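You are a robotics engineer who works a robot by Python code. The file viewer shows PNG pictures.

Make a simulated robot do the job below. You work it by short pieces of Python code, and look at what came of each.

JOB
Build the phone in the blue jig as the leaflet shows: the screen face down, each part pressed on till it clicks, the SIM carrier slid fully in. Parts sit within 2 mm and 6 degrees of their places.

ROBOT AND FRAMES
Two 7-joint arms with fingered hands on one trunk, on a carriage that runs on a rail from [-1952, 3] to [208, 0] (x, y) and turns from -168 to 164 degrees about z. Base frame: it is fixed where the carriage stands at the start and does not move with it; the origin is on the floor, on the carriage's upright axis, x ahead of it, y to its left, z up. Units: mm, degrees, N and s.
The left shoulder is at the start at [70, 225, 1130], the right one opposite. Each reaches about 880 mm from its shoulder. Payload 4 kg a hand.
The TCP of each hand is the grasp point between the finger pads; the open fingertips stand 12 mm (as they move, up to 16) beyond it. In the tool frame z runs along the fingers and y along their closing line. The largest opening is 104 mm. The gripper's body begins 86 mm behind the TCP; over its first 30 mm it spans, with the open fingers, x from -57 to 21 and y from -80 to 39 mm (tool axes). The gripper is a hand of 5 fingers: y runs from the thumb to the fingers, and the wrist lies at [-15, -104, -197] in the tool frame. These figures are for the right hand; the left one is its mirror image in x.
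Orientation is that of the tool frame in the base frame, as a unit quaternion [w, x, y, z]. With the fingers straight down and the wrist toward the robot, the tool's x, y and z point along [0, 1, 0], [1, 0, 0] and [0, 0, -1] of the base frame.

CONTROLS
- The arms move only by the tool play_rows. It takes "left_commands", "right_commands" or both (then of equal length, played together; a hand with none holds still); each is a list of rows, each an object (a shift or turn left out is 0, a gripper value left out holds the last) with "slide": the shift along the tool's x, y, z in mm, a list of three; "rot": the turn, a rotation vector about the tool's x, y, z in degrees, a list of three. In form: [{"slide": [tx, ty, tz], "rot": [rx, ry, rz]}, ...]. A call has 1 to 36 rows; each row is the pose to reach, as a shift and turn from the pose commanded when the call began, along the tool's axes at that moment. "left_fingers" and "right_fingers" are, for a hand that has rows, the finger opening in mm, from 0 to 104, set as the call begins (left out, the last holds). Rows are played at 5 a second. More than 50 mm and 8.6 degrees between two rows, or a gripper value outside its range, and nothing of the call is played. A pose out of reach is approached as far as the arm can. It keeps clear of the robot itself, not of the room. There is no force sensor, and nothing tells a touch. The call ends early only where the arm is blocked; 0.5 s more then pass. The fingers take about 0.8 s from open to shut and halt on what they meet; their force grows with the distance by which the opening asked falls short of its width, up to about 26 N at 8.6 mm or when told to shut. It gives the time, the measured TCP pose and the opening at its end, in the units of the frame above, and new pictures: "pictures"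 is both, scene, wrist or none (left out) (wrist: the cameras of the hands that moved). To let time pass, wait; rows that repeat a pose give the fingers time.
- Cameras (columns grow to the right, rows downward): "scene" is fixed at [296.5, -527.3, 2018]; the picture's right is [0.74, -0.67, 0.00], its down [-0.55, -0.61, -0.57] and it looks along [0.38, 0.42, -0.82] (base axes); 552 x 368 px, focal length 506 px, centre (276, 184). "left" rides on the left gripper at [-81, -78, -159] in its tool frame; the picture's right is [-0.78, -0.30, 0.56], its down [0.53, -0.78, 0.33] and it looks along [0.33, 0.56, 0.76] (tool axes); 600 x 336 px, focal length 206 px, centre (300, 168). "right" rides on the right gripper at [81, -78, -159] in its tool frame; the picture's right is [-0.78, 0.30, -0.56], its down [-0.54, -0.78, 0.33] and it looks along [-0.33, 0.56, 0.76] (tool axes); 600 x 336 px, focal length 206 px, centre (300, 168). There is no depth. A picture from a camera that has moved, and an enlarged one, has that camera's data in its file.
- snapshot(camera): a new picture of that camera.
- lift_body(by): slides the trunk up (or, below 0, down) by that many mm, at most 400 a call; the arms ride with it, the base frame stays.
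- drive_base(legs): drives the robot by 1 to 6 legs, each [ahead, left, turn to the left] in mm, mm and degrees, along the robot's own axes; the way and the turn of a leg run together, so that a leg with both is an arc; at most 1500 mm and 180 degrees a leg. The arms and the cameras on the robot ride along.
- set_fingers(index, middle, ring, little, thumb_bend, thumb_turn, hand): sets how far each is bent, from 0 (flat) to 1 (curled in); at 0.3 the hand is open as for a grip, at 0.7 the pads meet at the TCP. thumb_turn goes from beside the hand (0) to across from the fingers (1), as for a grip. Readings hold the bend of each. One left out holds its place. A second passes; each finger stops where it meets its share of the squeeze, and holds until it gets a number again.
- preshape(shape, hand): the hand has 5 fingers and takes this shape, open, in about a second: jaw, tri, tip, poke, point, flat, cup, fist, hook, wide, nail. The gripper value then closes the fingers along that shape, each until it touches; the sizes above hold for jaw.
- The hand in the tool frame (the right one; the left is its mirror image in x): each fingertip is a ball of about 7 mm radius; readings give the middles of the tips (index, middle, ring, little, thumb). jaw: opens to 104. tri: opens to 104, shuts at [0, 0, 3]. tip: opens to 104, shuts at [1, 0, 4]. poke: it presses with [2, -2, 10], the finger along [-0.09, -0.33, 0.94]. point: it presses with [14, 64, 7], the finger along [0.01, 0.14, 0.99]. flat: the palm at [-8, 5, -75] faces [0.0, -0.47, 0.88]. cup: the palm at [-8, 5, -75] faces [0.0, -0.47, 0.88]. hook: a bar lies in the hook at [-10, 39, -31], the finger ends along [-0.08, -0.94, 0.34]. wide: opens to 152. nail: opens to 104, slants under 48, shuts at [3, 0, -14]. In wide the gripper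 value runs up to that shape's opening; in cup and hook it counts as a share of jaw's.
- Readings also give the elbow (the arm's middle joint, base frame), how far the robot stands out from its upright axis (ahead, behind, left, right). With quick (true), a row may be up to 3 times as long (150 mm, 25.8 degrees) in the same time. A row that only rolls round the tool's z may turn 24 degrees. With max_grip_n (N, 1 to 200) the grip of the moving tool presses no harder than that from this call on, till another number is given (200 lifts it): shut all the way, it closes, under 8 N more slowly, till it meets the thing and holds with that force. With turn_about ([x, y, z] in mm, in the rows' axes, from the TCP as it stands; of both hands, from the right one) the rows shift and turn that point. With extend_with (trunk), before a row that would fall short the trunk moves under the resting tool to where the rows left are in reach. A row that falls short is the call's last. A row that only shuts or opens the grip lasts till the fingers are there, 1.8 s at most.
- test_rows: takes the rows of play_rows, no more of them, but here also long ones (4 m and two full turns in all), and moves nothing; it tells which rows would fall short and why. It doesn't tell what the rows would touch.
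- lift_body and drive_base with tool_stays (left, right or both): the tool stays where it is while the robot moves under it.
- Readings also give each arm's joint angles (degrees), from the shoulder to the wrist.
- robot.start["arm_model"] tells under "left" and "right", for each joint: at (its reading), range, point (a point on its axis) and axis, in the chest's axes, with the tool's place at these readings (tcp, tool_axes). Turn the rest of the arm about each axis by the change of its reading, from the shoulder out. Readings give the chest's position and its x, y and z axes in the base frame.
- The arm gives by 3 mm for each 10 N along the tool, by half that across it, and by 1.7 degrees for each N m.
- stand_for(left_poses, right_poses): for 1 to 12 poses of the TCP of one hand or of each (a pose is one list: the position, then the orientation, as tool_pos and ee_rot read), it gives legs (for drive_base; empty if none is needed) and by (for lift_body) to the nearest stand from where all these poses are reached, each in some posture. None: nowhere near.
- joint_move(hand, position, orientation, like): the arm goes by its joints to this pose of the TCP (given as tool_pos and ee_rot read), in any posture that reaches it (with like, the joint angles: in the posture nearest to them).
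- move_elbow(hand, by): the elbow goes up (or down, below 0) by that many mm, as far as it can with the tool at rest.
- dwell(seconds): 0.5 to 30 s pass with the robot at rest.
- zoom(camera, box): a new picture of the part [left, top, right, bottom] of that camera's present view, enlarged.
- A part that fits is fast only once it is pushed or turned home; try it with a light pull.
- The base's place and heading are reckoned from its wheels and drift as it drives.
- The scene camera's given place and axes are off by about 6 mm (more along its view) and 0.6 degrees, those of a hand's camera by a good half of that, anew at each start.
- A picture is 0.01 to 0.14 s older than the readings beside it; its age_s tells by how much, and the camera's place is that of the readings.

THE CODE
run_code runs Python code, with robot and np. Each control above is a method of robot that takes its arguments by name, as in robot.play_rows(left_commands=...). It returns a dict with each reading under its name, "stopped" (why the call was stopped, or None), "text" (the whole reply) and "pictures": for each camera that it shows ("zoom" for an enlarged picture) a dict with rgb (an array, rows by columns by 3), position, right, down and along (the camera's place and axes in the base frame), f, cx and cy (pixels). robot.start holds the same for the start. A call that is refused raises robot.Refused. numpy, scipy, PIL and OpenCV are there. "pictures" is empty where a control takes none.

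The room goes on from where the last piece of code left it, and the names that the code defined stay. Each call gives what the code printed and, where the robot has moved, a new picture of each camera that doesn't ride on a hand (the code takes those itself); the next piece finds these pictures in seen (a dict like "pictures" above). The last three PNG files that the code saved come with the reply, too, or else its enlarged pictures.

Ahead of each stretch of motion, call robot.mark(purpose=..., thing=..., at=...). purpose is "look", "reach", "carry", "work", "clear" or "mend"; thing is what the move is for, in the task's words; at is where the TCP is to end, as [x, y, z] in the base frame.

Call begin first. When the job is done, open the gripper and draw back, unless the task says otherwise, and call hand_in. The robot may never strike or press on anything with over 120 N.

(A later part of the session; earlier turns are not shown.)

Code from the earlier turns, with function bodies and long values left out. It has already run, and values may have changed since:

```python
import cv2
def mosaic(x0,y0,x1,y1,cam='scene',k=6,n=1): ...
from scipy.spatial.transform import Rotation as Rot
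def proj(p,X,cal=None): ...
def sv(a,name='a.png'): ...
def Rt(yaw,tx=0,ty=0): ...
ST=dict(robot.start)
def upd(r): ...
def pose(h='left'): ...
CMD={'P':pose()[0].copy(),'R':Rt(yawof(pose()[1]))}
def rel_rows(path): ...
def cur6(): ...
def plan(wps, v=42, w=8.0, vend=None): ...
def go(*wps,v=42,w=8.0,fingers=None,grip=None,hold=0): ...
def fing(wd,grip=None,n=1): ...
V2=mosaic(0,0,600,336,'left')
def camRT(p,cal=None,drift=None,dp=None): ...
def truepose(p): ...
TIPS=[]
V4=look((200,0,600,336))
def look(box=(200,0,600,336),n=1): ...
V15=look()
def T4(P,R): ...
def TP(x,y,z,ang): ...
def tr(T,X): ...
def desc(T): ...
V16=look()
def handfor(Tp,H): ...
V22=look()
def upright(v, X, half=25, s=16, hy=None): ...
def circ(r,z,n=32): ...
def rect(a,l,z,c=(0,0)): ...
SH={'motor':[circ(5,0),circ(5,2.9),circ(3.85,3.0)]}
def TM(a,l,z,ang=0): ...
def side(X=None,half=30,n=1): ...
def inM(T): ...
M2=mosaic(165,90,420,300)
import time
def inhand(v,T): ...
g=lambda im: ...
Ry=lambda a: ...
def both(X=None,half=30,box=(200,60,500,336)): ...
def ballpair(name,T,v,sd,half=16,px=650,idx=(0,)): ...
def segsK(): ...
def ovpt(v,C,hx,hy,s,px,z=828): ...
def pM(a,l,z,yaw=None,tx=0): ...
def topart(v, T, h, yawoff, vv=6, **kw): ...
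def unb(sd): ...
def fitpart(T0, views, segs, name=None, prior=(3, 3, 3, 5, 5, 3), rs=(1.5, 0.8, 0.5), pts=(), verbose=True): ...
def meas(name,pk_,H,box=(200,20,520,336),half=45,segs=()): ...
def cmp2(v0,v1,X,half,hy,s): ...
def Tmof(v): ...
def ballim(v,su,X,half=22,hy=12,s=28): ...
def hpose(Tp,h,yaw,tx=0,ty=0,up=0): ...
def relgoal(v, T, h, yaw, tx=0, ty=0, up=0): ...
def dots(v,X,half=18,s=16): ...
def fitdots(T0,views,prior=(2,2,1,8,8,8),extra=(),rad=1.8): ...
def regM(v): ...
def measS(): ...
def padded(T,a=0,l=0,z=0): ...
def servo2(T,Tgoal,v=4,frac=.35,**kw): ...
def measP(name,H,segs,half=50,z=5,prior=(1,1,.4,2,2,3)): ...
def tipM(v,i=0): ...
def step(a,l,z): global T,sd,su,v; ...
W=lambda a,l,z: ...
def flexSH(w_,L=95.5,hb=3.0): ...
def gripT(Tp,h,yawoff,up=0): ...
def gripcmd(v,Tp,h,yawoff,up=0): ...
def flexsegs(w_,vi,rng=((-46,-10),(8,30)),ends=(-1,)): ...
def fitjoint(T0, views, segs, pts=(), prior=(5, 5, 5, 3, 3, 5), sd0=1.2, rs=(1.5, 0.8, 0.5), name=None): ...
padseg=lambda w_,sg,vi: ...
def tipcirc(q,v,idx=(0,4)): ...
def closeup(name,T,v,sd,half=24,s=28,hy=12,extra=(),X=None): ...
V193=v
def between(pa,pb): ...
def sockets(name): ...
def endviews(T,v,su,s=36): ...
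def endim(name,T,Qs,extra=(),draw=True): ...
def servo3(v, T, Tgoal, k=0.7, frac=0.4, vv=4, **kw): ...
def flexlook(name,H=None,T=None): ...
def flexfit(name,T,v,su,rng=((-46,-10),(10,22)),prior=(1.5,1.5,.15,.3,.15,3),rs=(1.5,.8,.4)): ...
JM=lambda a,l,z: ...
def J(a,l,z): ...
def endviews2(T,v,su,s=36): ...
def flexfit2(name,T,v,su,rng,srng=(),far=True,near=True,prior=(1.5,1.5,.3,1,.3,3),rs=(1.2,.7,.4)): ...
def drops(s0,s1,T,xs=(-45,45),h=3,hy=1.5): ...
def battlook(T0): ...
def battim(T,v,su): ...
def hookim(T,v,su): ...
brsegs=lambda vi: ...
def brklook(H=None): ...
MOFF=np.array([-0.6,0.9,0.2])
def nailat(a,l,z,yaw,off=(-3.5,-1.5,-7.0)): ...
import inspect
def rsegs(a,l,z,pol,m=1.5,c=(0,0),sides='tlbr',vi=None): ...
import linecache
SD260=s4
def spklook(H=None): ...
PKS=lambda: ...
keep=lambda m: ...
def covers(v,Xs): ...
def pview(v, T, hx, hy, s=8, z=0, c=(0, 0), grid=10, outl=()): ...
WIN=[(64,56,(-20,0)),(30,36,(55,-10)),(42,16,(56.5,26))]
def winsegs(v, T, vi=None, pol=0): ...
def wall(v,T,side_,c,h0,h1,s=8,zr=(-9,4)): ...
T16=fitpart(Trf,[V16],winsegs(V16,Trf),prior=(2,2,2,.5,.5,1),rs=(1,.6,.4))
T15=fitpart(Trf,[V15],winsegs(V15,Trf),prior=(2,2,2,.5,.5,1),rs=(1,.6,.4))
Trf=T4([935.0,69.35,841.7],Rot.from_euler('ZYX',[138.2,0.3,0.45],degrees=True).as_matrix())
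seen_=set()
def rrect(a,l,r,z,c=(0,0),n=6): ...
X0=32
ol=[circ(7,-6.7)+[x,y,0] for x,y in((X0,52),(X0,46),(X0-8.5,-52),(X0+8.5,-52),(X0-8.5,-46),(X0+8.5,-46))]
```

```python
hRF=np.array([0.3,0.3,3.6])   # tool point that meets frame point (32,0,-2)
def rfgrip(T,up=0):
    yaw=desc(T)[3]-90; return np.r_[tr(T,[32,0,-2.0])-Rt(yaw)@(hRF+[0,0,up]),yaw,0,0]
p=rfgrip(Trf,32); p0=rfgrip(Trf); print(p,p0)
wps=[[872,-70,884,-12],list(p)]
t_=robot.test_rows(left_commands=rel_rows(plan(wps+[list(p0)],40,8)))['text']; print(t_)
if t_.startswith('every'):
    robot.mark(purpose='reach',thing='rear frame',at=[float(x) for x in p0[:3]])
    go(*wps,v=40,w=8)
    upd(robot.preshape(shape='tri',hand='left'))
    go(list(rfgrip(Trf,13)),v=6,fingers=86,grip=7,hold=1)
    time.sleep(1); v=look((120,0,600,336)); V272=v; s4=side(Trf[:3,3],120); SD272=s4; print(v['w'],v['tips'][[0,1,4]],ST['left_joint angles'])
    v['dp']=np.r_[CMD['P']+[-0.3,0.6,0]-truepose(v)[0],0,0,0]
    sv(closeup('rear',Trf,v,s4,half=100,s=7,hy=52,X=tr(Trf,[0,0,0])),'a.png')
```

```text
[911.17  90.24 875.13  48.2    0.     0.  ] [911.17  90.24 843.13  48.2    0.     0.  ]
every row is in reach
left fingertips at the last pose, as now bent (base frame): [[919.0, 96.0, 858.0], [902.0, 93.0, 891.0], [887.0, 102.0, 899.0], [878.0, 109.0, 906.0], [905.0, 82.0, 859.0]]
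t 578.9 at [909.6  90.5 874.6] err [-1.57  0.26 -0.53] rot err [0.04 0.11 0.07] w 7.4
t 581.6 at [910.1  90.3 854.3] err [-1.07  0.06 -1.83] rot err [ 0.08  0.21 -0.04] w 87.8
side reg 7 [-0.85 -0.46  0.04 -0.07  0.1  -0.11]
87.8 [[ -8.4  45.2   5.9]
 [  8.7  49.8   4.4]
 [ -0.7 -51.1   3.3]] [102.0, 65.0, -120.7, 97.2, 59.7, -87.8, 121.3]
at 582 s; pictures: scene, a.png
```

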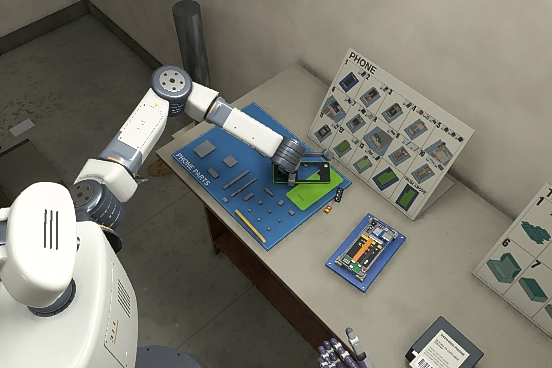

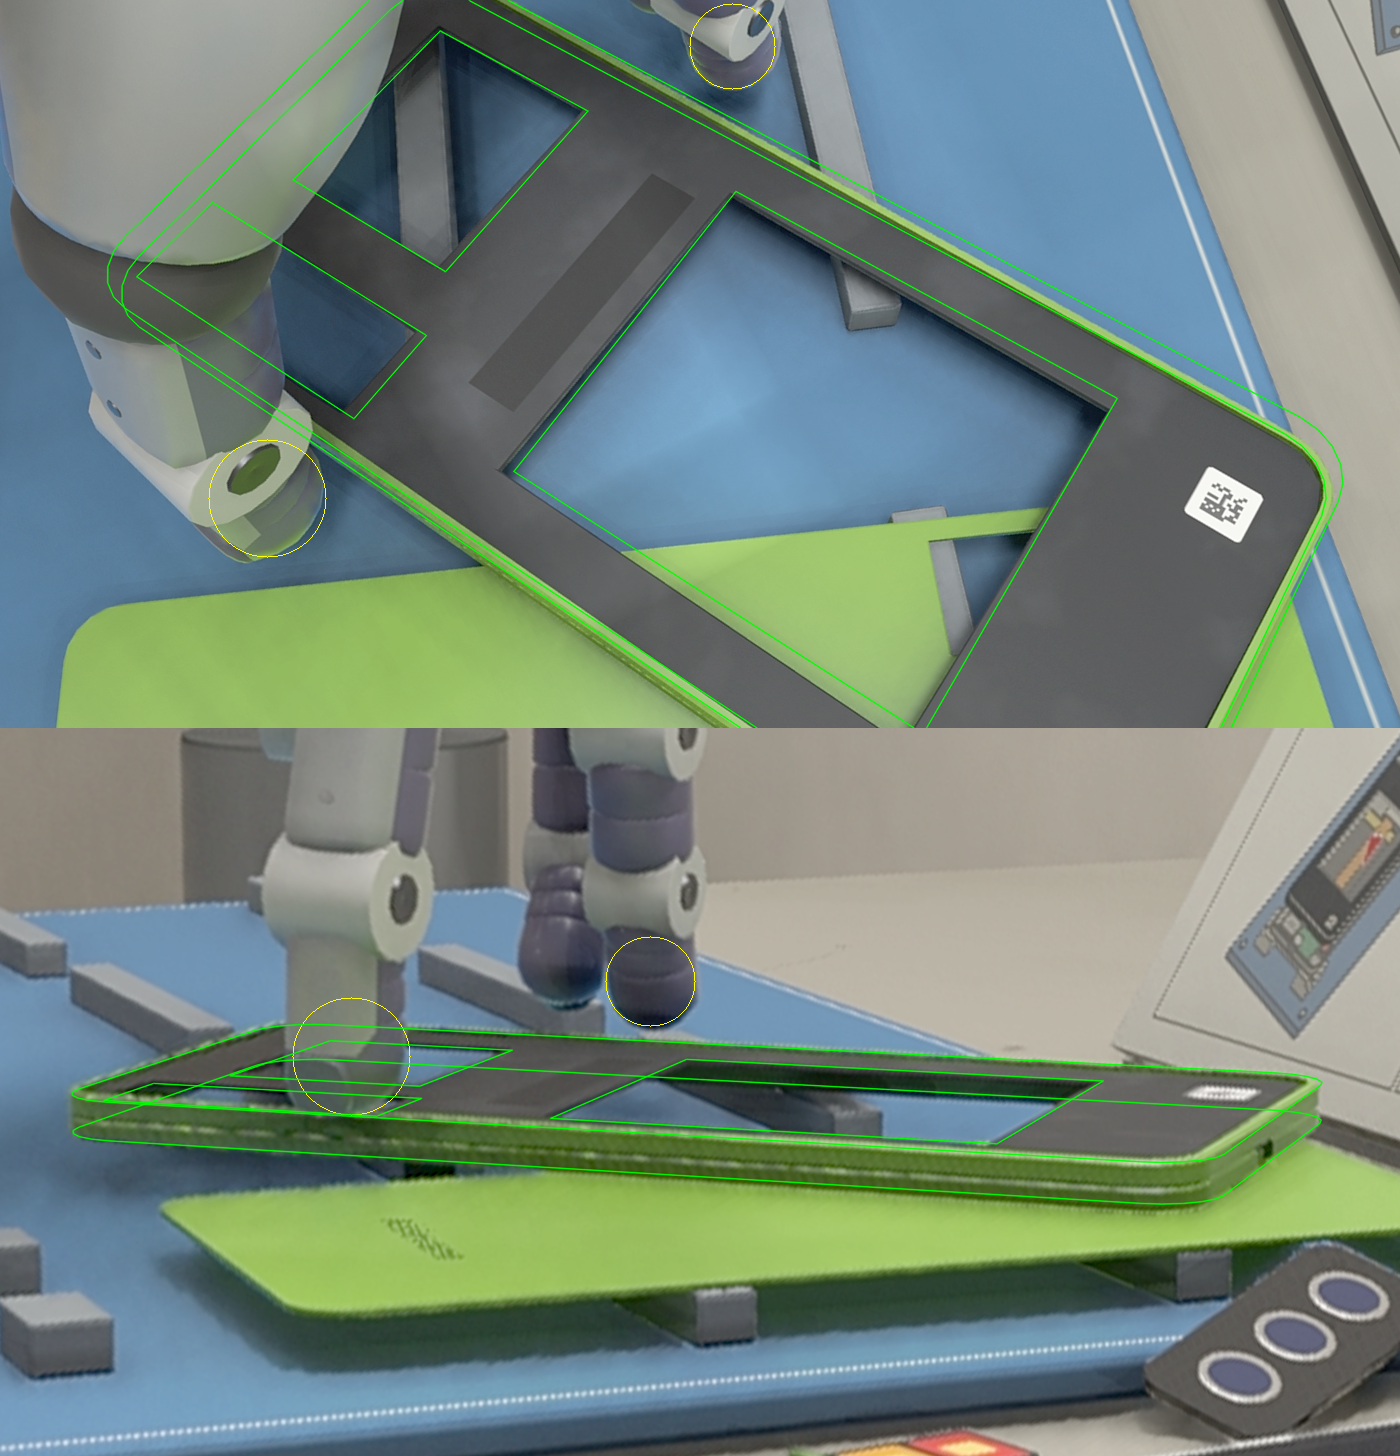

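```python
RSEG=lambda v,T,vi=0:winsegs(v,T,vi)+rsegs(8,44,0,-1,1.5,(20,-2),vi=vi)+rsegs(8.6,8.6,0,1,1.2,(-71.2,-24.3),vi=vi)+[((12,-26,0),(12,26,0),0,vi)][:0]
T=fitjoint(Trf,[v],RSEG(v,Trf),sd0=2.5,prior=(.05,.05,.05,.3,.3,.5),rs=(3,1.5,.8,.5)); print(truepose(v)[0]-CMD['P'],pose()[0]-CMD['P'])
P_,R_=truepose(v); print(tr(np.linalg.inv(T),P_+v['tips'][[0,1,4]]@R_.T))
sv(closeup('rear',T,v,s4,half=100,s=7,hy=52,X=tr(Trf,[0,0,0])),'a.png')
```

```text
joint e [ 1.52  0.73 -1.09] rms 0.32 [935.    69.35 841.7  136.96  -0.04   0.59] h [-31.72  -1.45  13.22]
[ 1.22  1.33 -1.09] [-1.07  0.06 -1.83]
[[ 24.27 -46.08   7.8 ]
 [ 41.46 -50.31   9.39]
 [ 29.94  50.38   9.57]]
at 582 s; pictures: a.png
```

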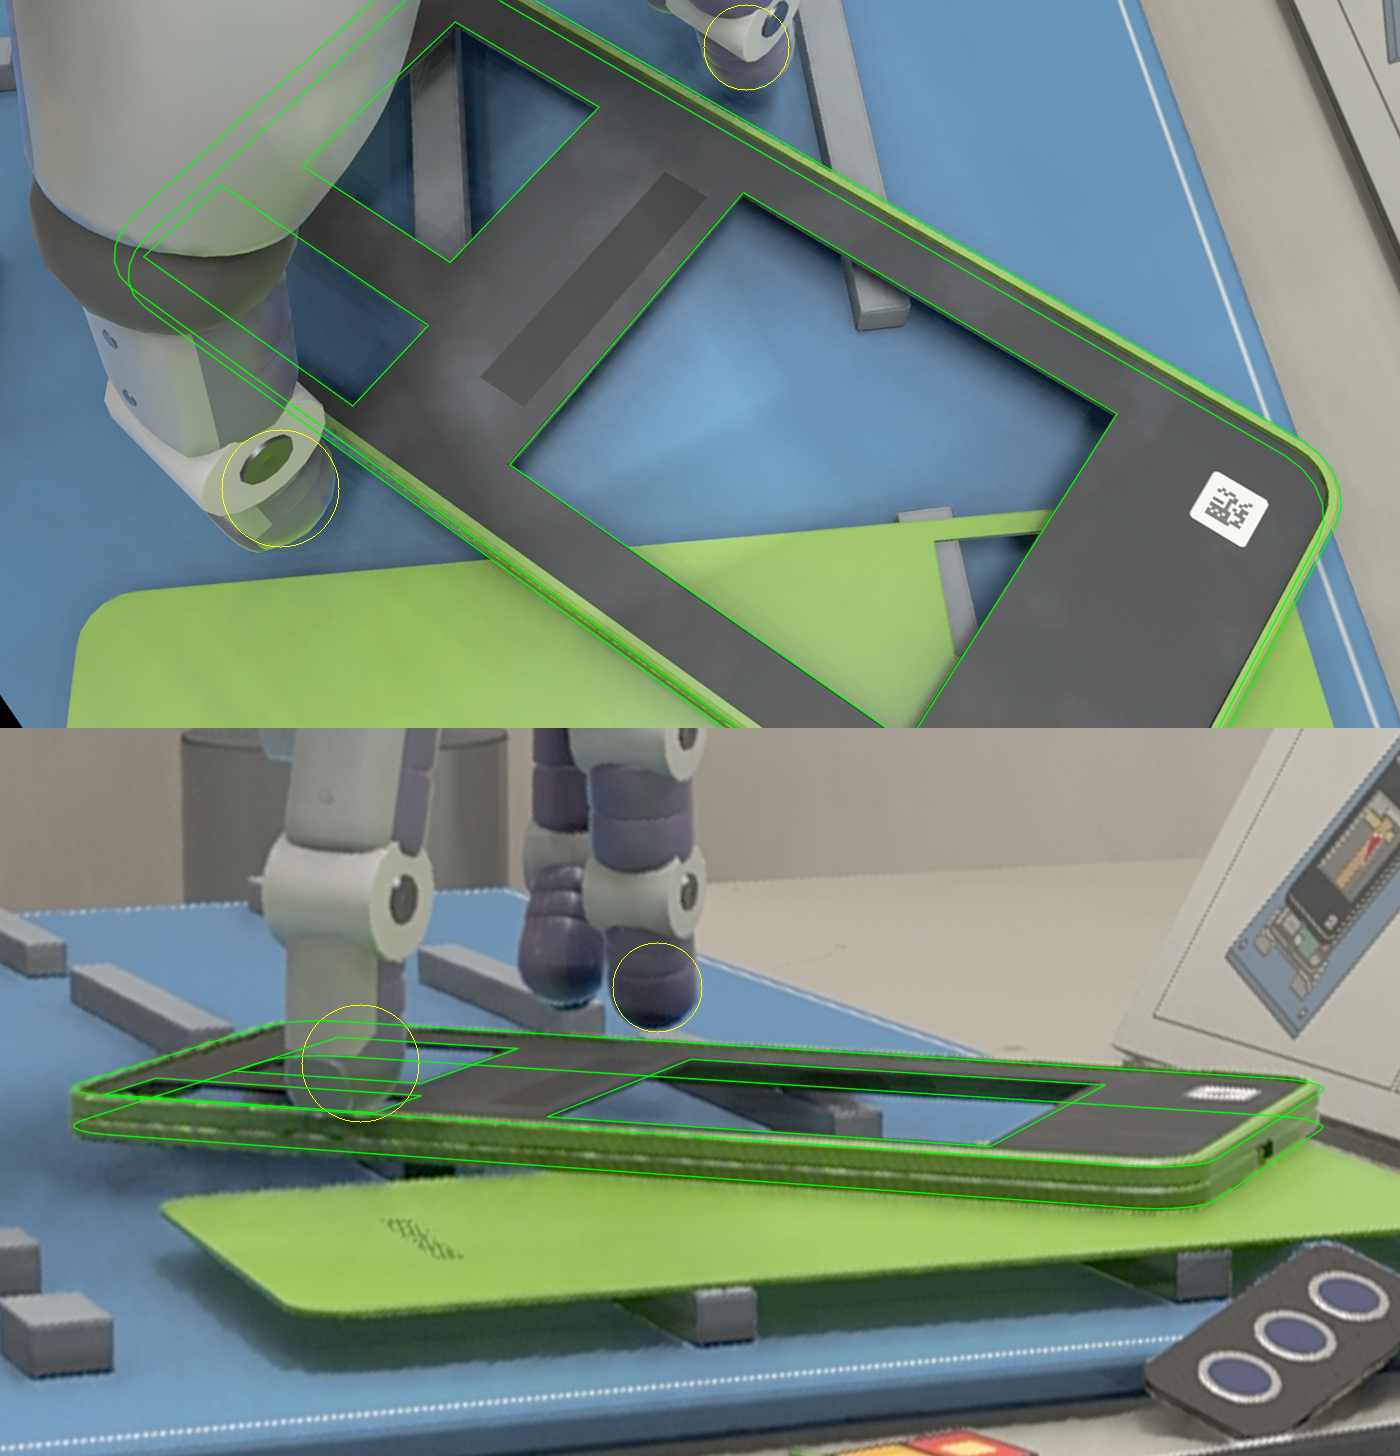

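```python
Trf1=T; off=truepose(v)[0]-CMD['P']
p=rfgrip(T@TP(0,-1.2,0,0)); p[:3]-=off+[0,0,0.3]; c=cur6(); m=p.copy(); m[2]=c[2]-4.5; print(c,p)
go(list(m),v=3,fingers=88,hold=1)
time.sleep(1); v=look((120,0,600,336)); print(v['w'],v['tips'][[0,1,4]])
v['dp']=np.r_[CMD['P']+off-truepose(v)[0],0,0,0]
T=fitjoint(Trf1,[v],RSEG(v,Trf1),sd0=2.5,prior=(.05,.05,.05,.3,.3,.5),rs=(2,1,.5)); print(truepose(v)[0]-CMD['P'],pose()[0]-CMD['P'])
P_,R_=truepose(v); tp=tr(np.linalg.inv(T),P_+v['tips'][[0,1,4]]@R_.T); print(tp)
if abs(tp[:,1]).min()>46.8:
    p=cur6(); p[2]-=tp[1:,2].mean()+2.3; go(list(p),v=3,hold=1)
    time.sleep(1); v=look((120,0,600,336)); print(v['w'],v['tips'][[0,1,4]])
    v['dp']=np.r_[CMD['P']+off-truepose(v)[0],0,0,0]
    T=fitjoint(Trf1,[v],RSEG(v,Trf1),sd0=2.5,prior=(.05,.05,.05,.3,.3,.5),rs=(2,1,.5)); print(truepose(v)[0]-CMD['P'],pose()[0]-CMD['P'])
    P_,R_=truepose(v); tp=tr(np.linalg.inv(T),P_+v['tips'][[0,1,4]]@R_.T); print(tp)
V273=v; s4=side(Trf[:3,3],120); SD273=s4
sv(np.vstack([closeup('rear',T,v,s4,half=70,s=10,hy=45,X=tr(Trf,[25,0,0]))[:900],closeup('rear',T,v,s4,half=50,s=14,hy=20,X=tr(Trf,[25,0,0]))[560:]]),'a.png')
```

```text
[911.17  90.24 856.13  48.2    0.     0.  ] [911.21  90.3  844.1   46.96   0.     0.  ]
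t 582.6 at [911.2  90.  851.3] err [-0.01 -0.3  -0.33] rot err [0.02 0.36 0.22] w 89.0
89.0 [[ -7.6  49.9   6.1]
 [  8.7  51.2   4.1]
 [  1.5 -52.2   2.5]]
joint e [0.57 0.38 1.46] rms 0.42 [935.    69.35 841.7  137.01  -0.16   0.72] h [-31.59  -1.63  10.16]
[1.78 1.71 0.37] [-0.01 -0.3  -0.33]
[[ 24.14 -51.42   4.54]
 [ 40.44 -52.65   6.59]
 [ 32.92  50.74   7.3 ]]
t 583.9 at [909.   90.7 842.8] err [-2.21  0.4   0.41] rot err [0.02 0.36 0.22] w 89.0
89.0 [[ -7.6  49.9   6.1]
 [  8.7  51.2   4.1]
 [  1.5 -52.2   2.5]]
joint e [-1.1   0.25  1.29] rms 0.40 [935.    69.35 841.7  137.16  -0.21   0.72] h [-32.68  -0.43   0.73]
[0.11 1.58 0.2 ] [-2.21  0.4   0.41]
[[ 25.11 -50.36  -4.9 ]
 [ 41.41 -51.64  -2.87]
 [ 34.16  51.77  -2.17]]
side reg 7 [-0.88 -0.3  -0.04 -0.06  0.1  -0.11]
at 584 s; pictures: scene, a.png
```

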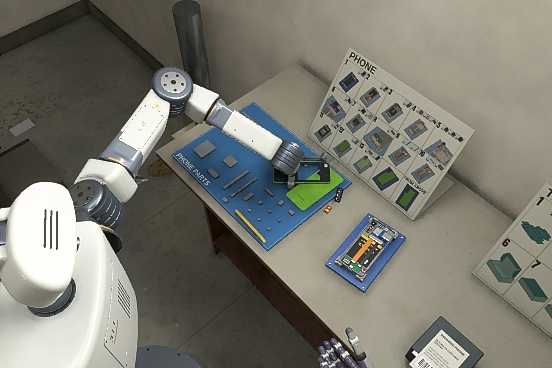

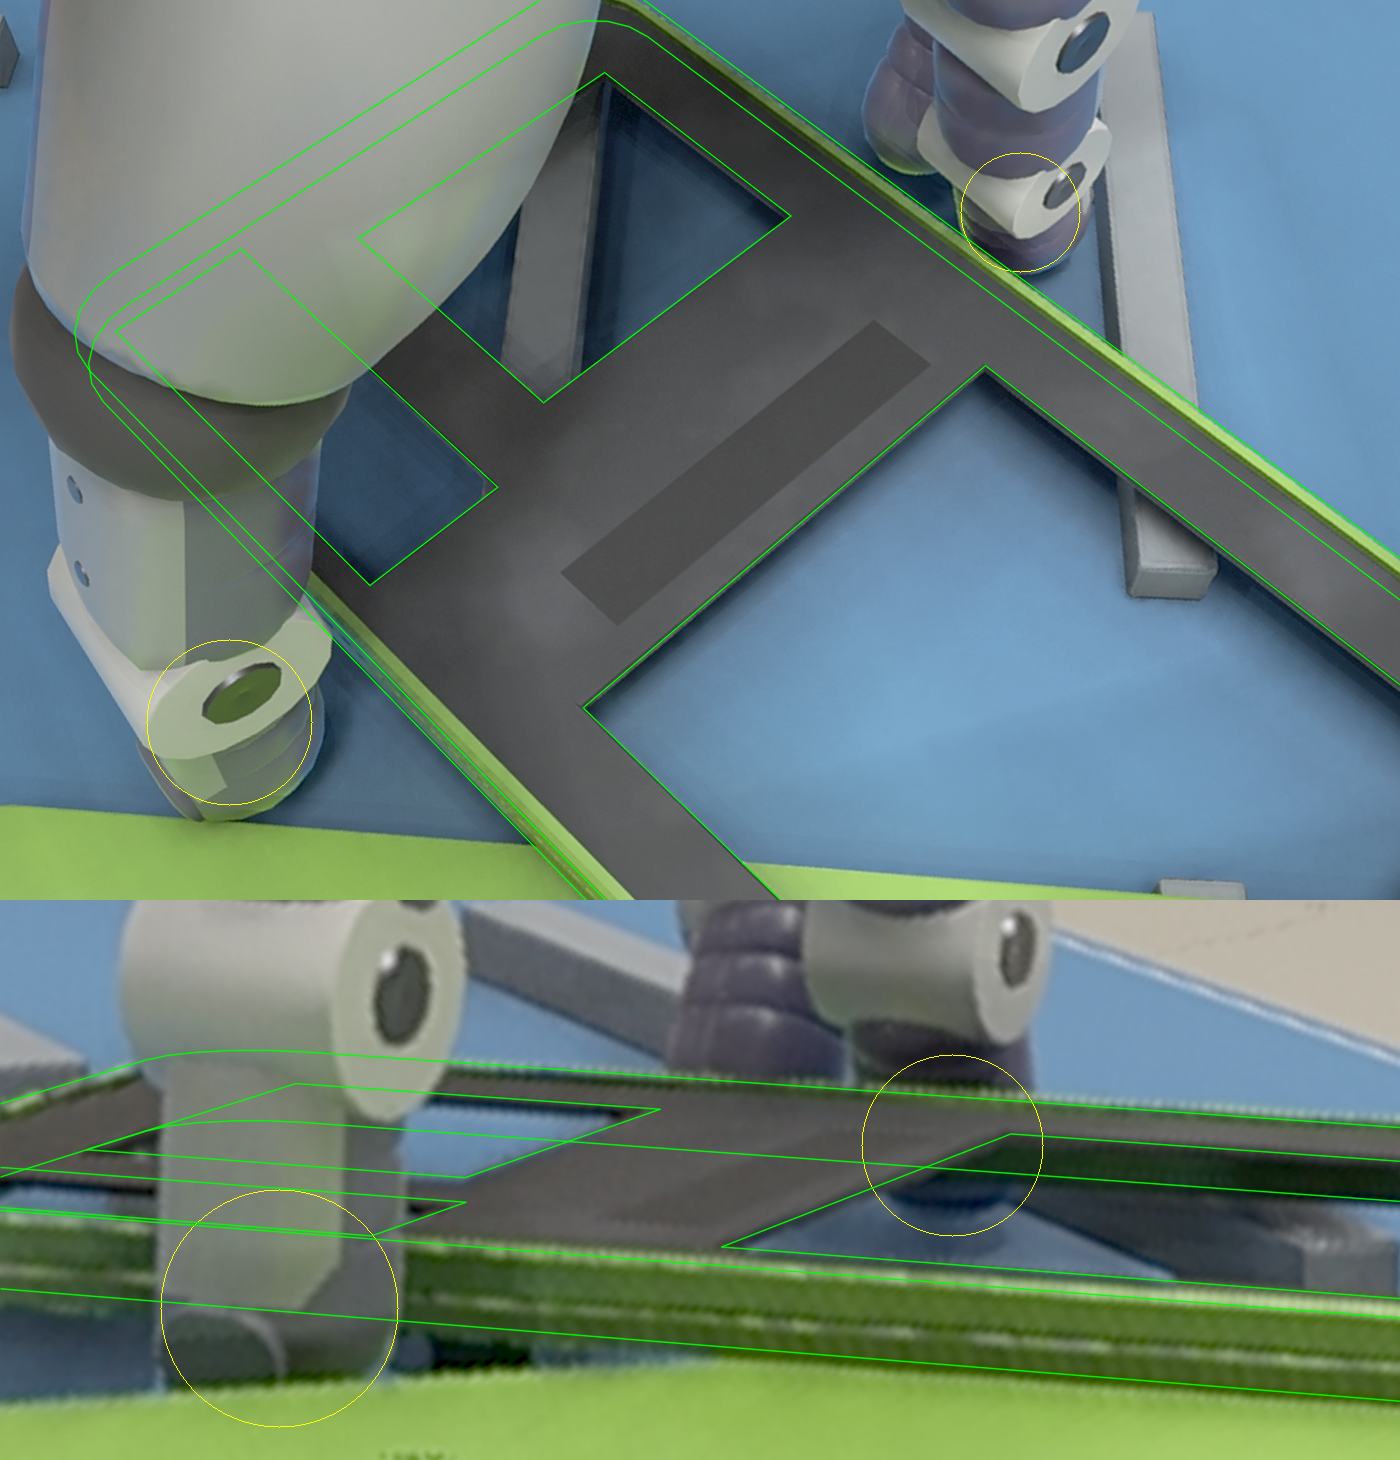

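```python
Trf2=T; off=truepose(v)[0]-CMD['P']
c=cur6(); d=T[:3,:3]@np.array([-1.0,-2.0,0.4])
go(list(c+np.r_[d,0,0,0]),v=1,fingers=82,grip=7,hold=1)
fing(0,7,n=4)
time.sleep(1); v=look((120,0,600,336)); V274=v; print(v['w'],v['tips'][[0,1,4]])
v['dp']=np.r_[CMD['P']+off-truepose(v)[0],0,0,0]
T=fitjoint(Trf2,[v],RSEG(v,Trf2),sd0=.3,prior=(4,4,2,1,1,3),rs=(4,2,1,.5)); print(truepose(v)[0]-CMD['P'],pose()[0]-CMD['P'])
P_,R_=truepose(v); tp=tr(np.linalg.inv(T),P_+v['tips'][[0,1,4]]@R_.T); print(tp)
s4=side(Trf[:3,3],120); SD274=s4
sv(np.vstack([closeup('rear',T,v,s4,half=70,s=10,hy=45,X=tr(Trf,[15,0,0]))[:900],closeup('rear',T,v,s4,half=50,s=14,hy=20,X=tr(Trf,[25,0,0]))[560:]]),'a.png')
```

```text
t 585.7 at [912.8  91.7 843.7] err [-0.51  0.62  0.94] rot err [-0.02  0.26  0.22] w 83.5
w 76.3 [[-10.0, 42.9, 4.0], [9.0, 43.3, 4.0], [24.7, -7.6, -61.8], [36.8, -8.5, -66.6], [-0.7, -45.5, 4.0]] [-0.71  0.52  0.84]
76.3 [[-10.   42.9   4. ]
 [  9.   43.3   4. ]
 [ -0.7 -45.5   4. ]]
joint e [-0.01 -0.01  0.01] rms 0.42 [936.48  70.29 841.46 136.6    0.06   0.24] h [-32.13  -0.73   1.41]
[0.1  1.58 0.2 ] [-0.71  0.52  0.84]
[[ 22.59 -43.4   -2.47]
 [ 41.59 -43.61  -2.39]
 [ 30.98  45.09  -2.5 ]]
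side reg 7 [-0.74 -0.33 -0.07 -0.06  0.11 -0.1 ]
at 587 s; pictures: scene, a.png
```

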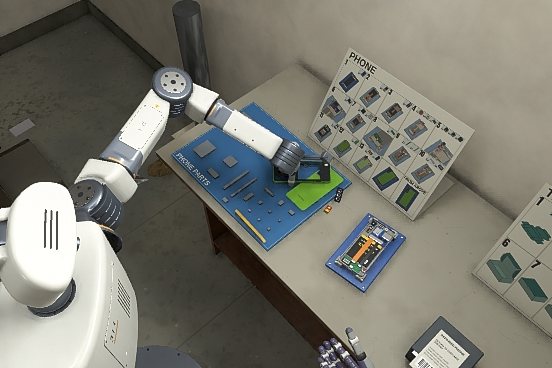

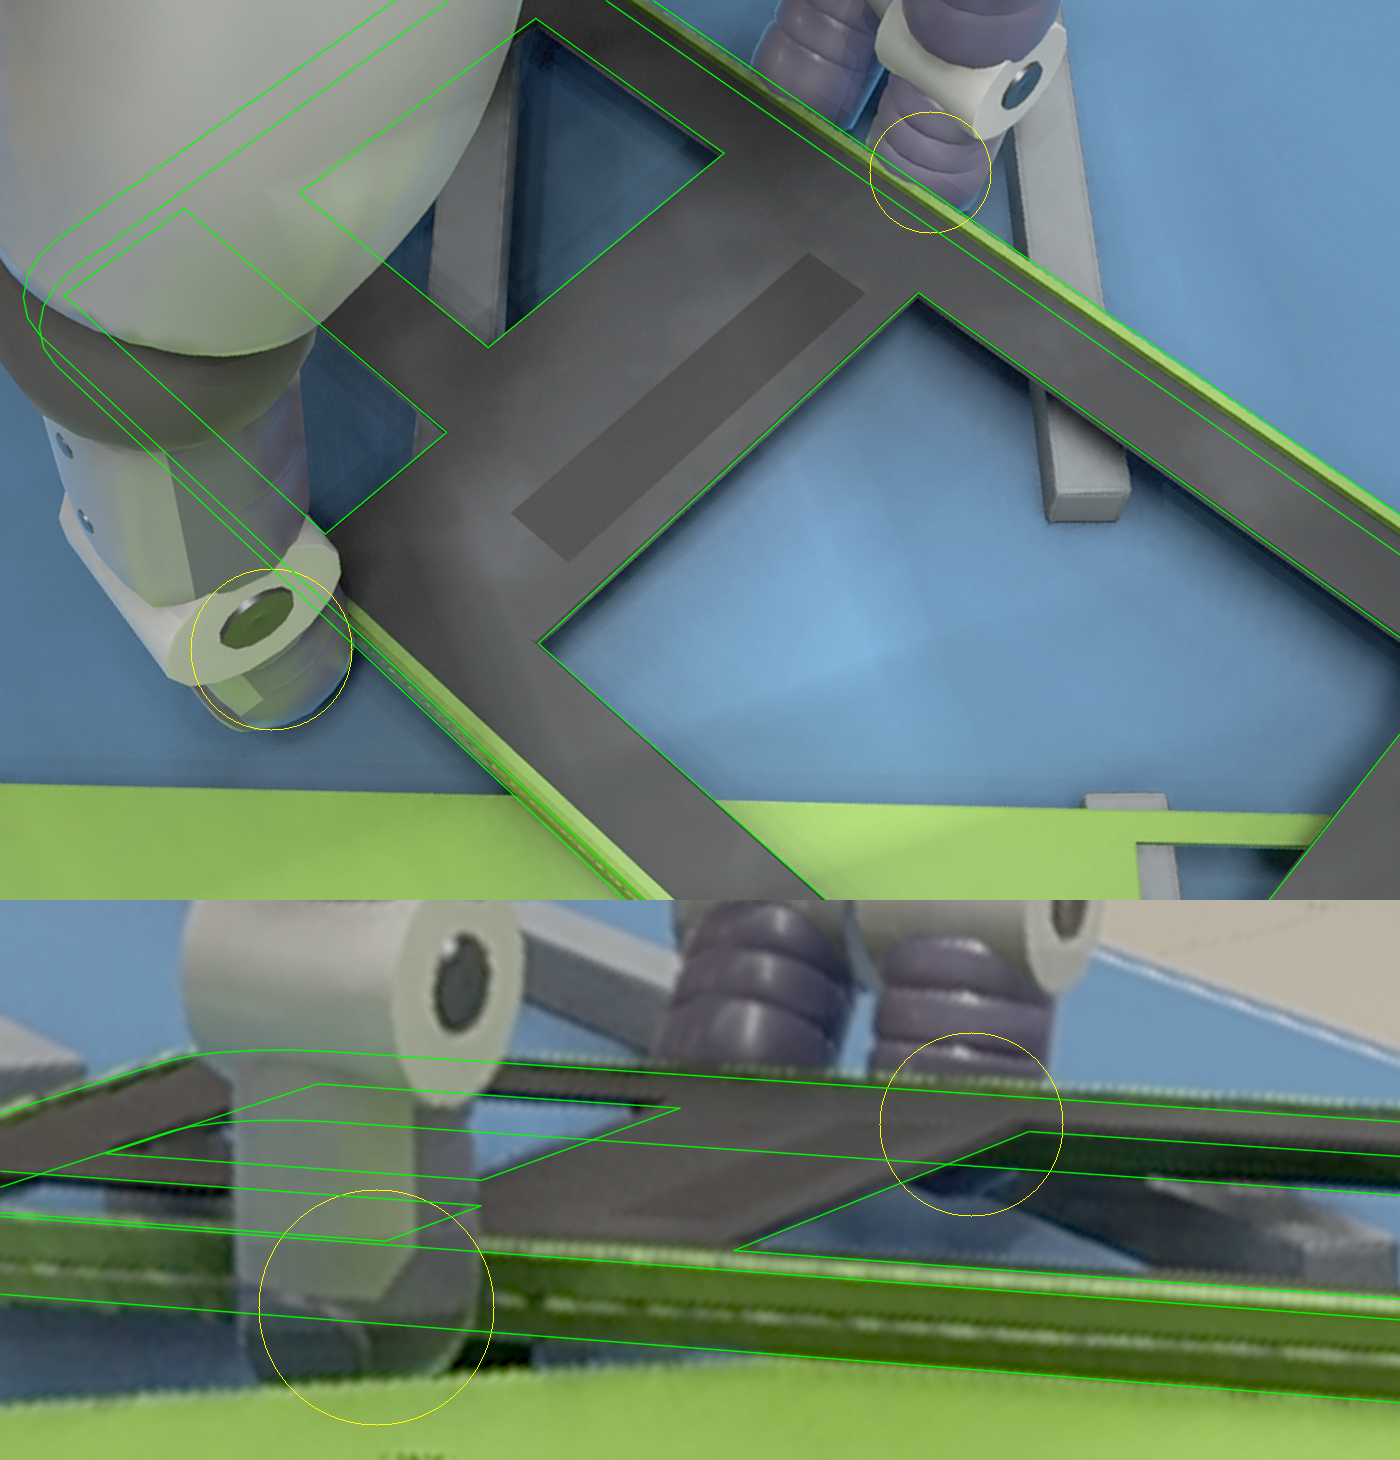

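```python
H0=inhand(v,T); print(desc(np.linalg.inv(T4([0,0,0],Rt(-90).T))@H0))
robot.mark(purpose='carry',thing='rear frame',at=[float(x) for x in TM(32,0,8)[:3,3]])
c=cur6(); go(list(c+[0,0,4,0,0,0]),list(c+[0,0,14,0,0,0]),v=3.5)
time.sleep(1); v=look((120,0,600,336)); V275=v; print(v['w'],v['tips'][[0,1,4]])
v['dp']=np.r_[CMD['P']+off-truepose(v)[0],0,0,0]
T=T4(*truepose(v))@H0
T=fitjoint(T,[v],RSEG(v,T),sd0=.1,prior=(4,4,4,4,4,3),rs=(4,2,1,.5)); H=inhand(v,T)
P_,R_=truepose(v); tp=tr(np.linalg.inv(T),P_+v['tips'][[0,1,4]]@R_.T); print(tp)
s4=side(Trf[:3,3],120); SD275=s4
sv(np.vstack([closeup('rear',T,v,s4,half=100,s=7,hy=55,X=tr(T,[0,0,0]))[:770],closeup('rear',T,v,s4,half=100,s=7,hy=30,X=tr(T,[0,0,-8]))[420:]]),'a.png')
```

```text
[-32.13   0.73  -1.41  -0.59   0.23   0.04]
t 588.9 at [913.1  92.4 856.7] err [-0.21  1.32 -0.06] rot err [0.02 0.36 0.22] w 76.8
76.8 [[-10.   42.9   4. ]
 [  9.   44.5   3.9]
 [ -0.7 -45.5   4. ]]
joint e [0. 0. 0.] rms 0.42 [936.38  70.08 854.44 136.5   -1.79   0.16] h [-32.2   -0.96   2.37]
[[ 22.67 -43.59  -2.29]
 [ 41.68 -44.96  -2.7 ]
 [ 30.92  44.91  -2.39]]
side reg 7 [-0.76 -0.33 -0.12 -0.06  0.11 -0.11]
at 589 s; pictures: scene, a.png
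```

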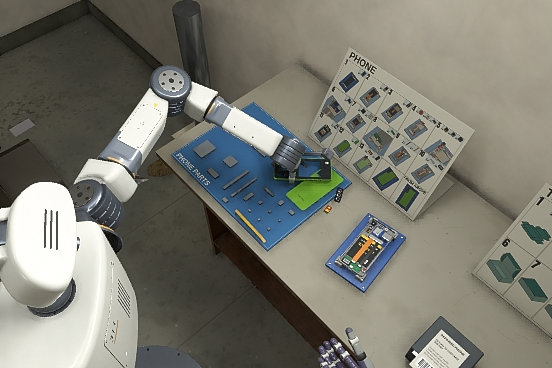

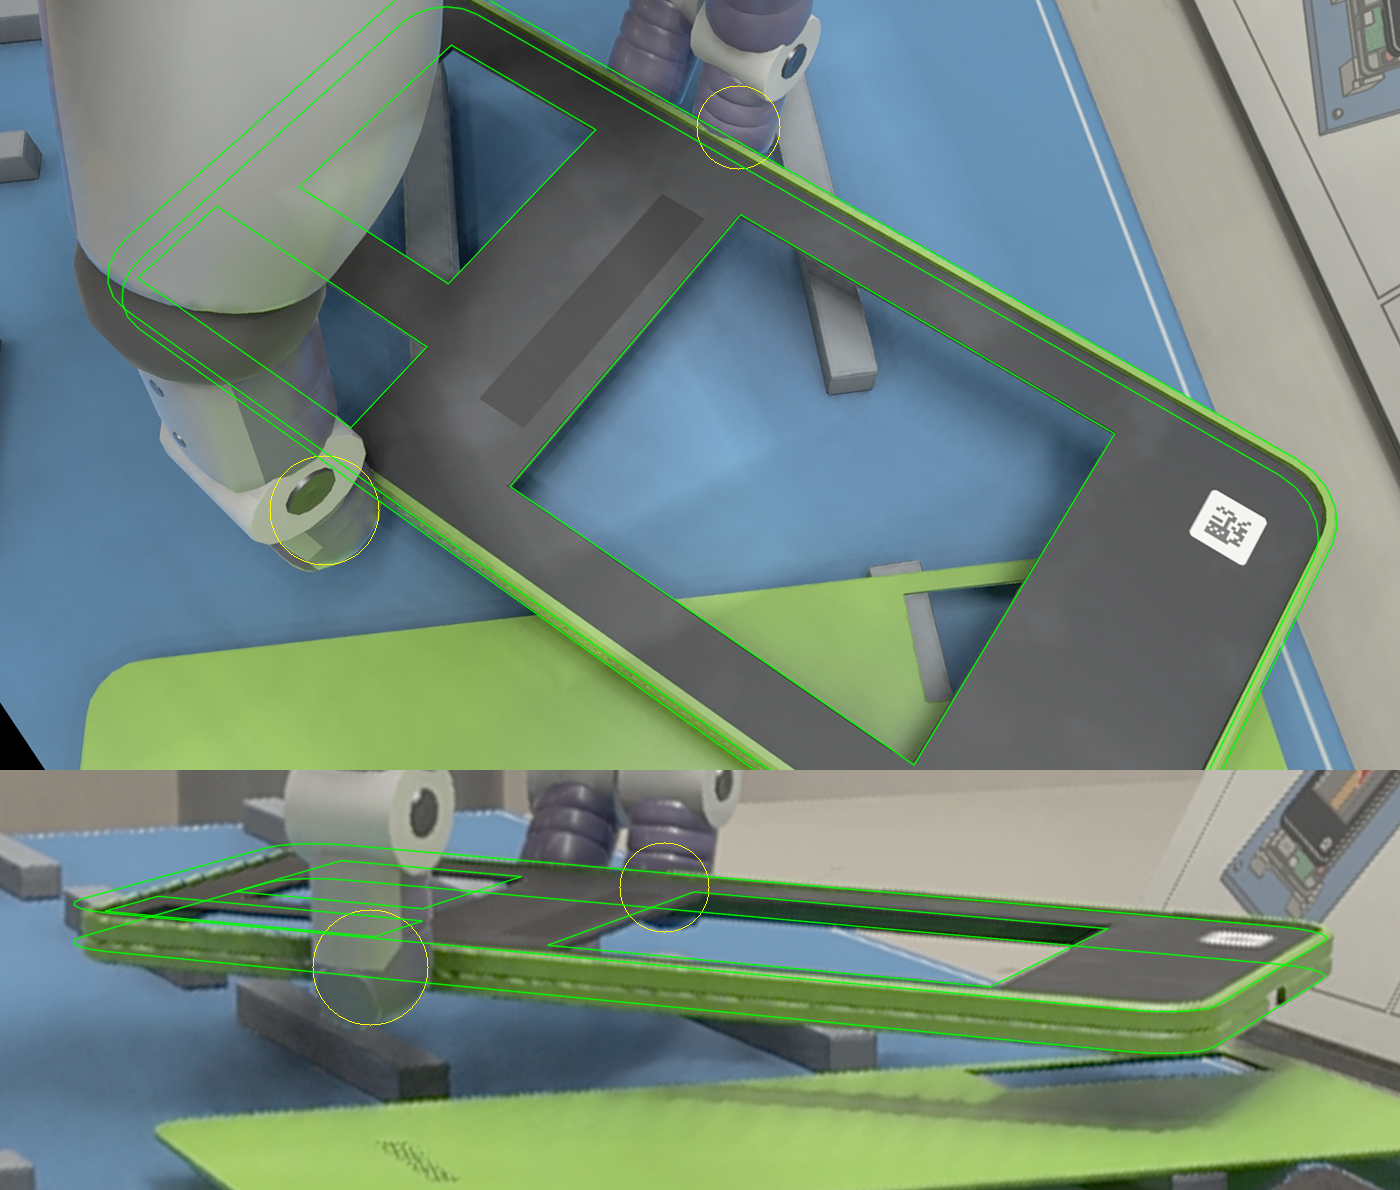

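```python
Hs=H@T4([32,0,0],Ry(0.4))@TP(-32,0,0,0)
goal=handfor(TM(0,0,17.5,0),Hs); goal[:3]-=MOFF; print(goal,cur6())
wps=[[912,55,872,28],[912,-90,880,-38,goal[4]/2,goal[5]/2],list(goal)]
t_=robot.test_rows(left_commands=rel_rows(plan(wps,18,6)))['text']; print(t_)
def rflook(H=None):
    v,sd=both(TM(0,0,8)[:3,3],100,box=(130,0,560,336)); su=unb(sd)
    return v,sd,su,(None if H is None else T4(*truepose(v))@H)
if t_.startswith('every'):
    go(*wps,v=18,w=6)
    v,sd,su,T=rflook(Hs); V276=v; SD276=sd; print(v['w'],inM(T))
    sv(np.vstack([closeup('rear',T,v,su,half=100,s=7,hy=55,X=tr(T,[0,0,0]))[:770],closeup('rear',T,v,su,half=100,s=7,hy=35,X=tr(T,[0,0,-8]))[490:]]),'a.png')
```

```text
[ 919.15 -223.45  868.13  -81.08    0.05   -1.23] [913.31  91.08 856.76  46.96   0.     0.  ]
every row is in reach
left fingertips at the last pose, as now bent (base frame): [[916.0, -267.0, 865.0], [934.0, -265.0, 864.0], [944.0, -214.0, 933.0], [956.0, -212.0, 938.0], [912.0, -178.0, 865.0]]
t 594.0 at [ 918.6 -222.9  868.2] err [-0.55  0.55  0.07] rot err [ 0.28 -0.06  0.03] w 0.0
side reg 7 [-0.64 -0.26 -0.27 -0.06  0.11 -0.11]
phone shift [ 0.31 -0.47 -0.21] n 15 rms 0.05
regM pts 15 inl 114 dp [-0.1   0.24 -1.02 -0.05  0.14 -0.12] true [ 918.5  -222.66  867.18] -cmd [-0.65  0.8  -0.95]
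0.0 [ 0.02  0.04 16.38 -0.09  0.04  0.24]
at 594 s; pictures: scene, a.png
```

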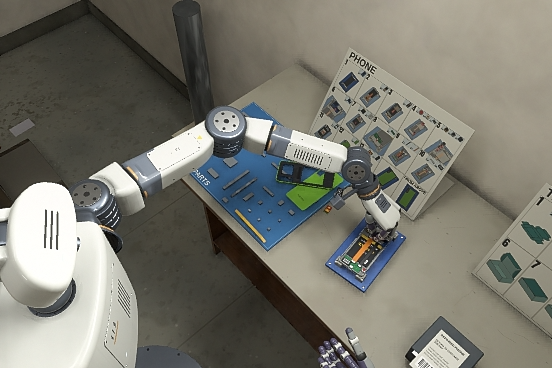

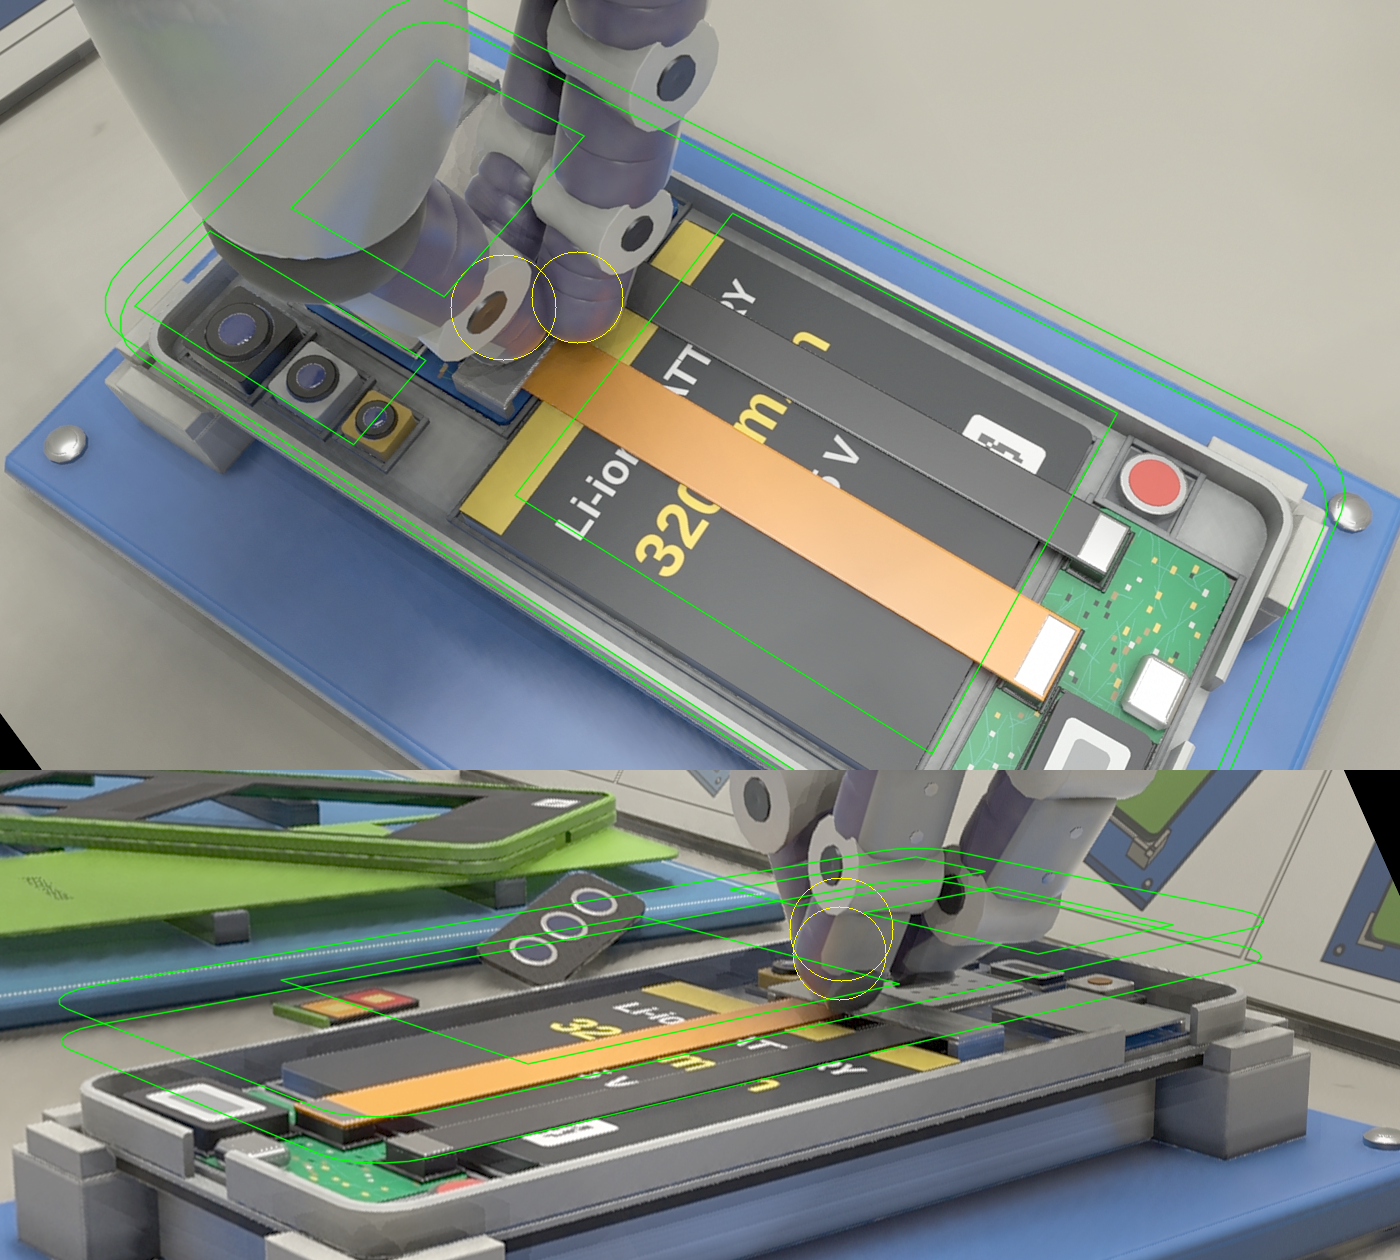

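```python
s5=side(np.array([925,50,835.]),130); SD277=s5
uv=proj(M2,np.array([925,50,838.]))/6; print(uv,M2['rgb'].shape)
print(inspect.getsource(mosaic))
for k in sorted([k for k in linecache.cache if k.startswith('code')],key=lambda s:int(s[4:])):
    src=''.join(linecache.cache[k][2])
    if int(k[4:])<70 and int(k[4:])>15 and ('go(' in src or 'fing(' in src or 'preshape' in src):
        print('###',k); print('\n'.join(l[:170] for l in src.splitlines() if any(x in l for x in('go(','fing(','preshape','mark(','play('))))
sv(g(upright(s5,[925,50,838],115,6.4,35)['rgb']),'a.png')
```

```text
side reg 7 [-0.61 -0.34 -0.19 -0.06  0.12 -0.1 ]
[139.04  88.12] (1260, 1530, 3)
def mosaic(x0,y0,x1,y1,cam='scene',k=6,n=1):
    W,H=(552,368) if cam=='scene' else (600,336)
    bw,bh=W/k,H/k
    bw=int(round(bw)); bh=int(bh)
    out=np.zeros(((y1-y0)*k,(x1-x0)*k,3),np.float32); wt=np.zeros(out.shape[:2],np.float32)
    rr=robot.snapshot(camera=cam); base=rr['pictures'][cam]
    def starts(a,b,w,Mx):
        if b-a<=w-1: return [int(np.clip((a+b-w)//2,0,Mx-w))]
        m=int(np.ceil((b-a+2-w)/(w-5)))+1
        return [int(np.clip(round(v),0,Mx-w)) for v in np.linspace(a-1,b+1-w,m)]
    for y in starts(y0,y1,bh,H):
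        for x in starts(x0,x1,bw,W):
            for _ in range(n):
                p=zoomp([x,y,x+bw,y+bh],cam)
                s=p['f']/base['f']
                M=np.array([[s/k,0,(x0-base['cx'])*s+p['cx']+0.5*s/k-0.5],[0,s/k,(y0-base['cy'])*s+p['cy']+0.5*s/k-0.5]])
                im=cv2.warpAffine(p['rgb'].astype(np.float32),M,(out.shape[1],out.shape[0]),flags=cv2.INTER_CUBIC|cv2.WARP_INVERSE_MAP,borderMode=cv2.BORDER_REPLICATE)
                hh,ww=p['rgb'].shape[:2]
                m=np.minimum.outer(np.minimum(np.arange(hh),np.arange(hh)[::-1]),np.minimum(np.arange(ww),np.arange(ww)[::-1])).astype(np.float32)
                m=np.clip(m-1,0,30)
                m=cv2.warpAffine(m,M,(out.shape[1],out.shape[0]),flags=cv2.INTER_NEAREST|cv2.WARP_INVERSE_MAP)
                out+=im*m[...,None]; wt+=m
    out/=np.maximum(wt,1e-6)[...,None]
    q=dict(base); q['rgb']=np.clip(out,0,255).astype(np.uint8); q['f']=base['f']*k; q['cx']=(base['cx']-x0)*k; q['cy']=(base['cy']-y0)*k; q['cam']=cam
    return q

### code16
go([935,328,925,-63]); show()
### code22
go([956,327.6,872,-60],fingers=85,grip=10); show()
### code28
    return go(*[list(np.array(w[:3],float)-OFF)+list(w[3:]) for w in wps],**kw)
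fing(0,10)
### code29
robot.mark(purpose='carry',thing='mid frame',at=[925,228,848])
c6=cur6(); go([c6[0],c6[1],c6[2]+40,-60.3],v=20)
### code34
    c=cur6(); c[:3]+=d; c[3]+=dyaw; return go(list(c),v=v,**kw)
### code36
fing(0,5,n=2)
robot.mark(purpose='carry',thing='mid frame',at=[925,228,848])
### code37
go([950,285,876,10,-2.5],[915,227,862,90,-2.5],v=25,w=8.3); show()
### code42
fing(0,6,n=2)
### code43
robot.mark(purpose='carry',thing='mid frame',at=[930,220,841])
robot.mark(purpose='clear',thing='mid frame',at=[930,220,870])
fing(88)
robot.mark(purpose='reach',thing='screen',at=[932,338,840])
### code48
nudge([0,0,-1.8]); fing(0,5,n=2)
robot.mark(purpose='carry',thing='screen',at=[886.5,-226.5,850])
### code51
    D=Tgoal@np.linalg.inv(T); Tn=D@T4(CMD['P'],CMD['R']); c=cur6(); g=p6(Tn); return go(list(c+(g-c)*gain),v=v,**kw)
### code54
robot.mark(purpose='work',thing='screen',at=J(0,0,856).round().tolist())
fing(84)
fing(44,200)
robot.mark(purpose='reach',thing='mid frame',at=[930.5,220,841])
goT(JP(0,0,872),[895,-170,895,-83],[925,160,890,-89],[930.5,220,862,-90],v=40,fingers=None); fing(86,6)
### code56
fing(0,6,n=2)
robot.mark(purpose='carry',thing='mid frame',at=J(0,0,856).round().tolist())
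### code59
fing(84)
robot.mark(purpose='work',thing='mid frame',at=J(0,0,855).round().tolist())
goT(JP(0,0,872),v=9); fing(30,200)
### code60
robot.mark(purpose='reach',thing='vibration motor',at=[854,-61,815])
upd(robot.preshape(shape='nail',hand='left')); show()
at 594 s; pictures: a.png
```

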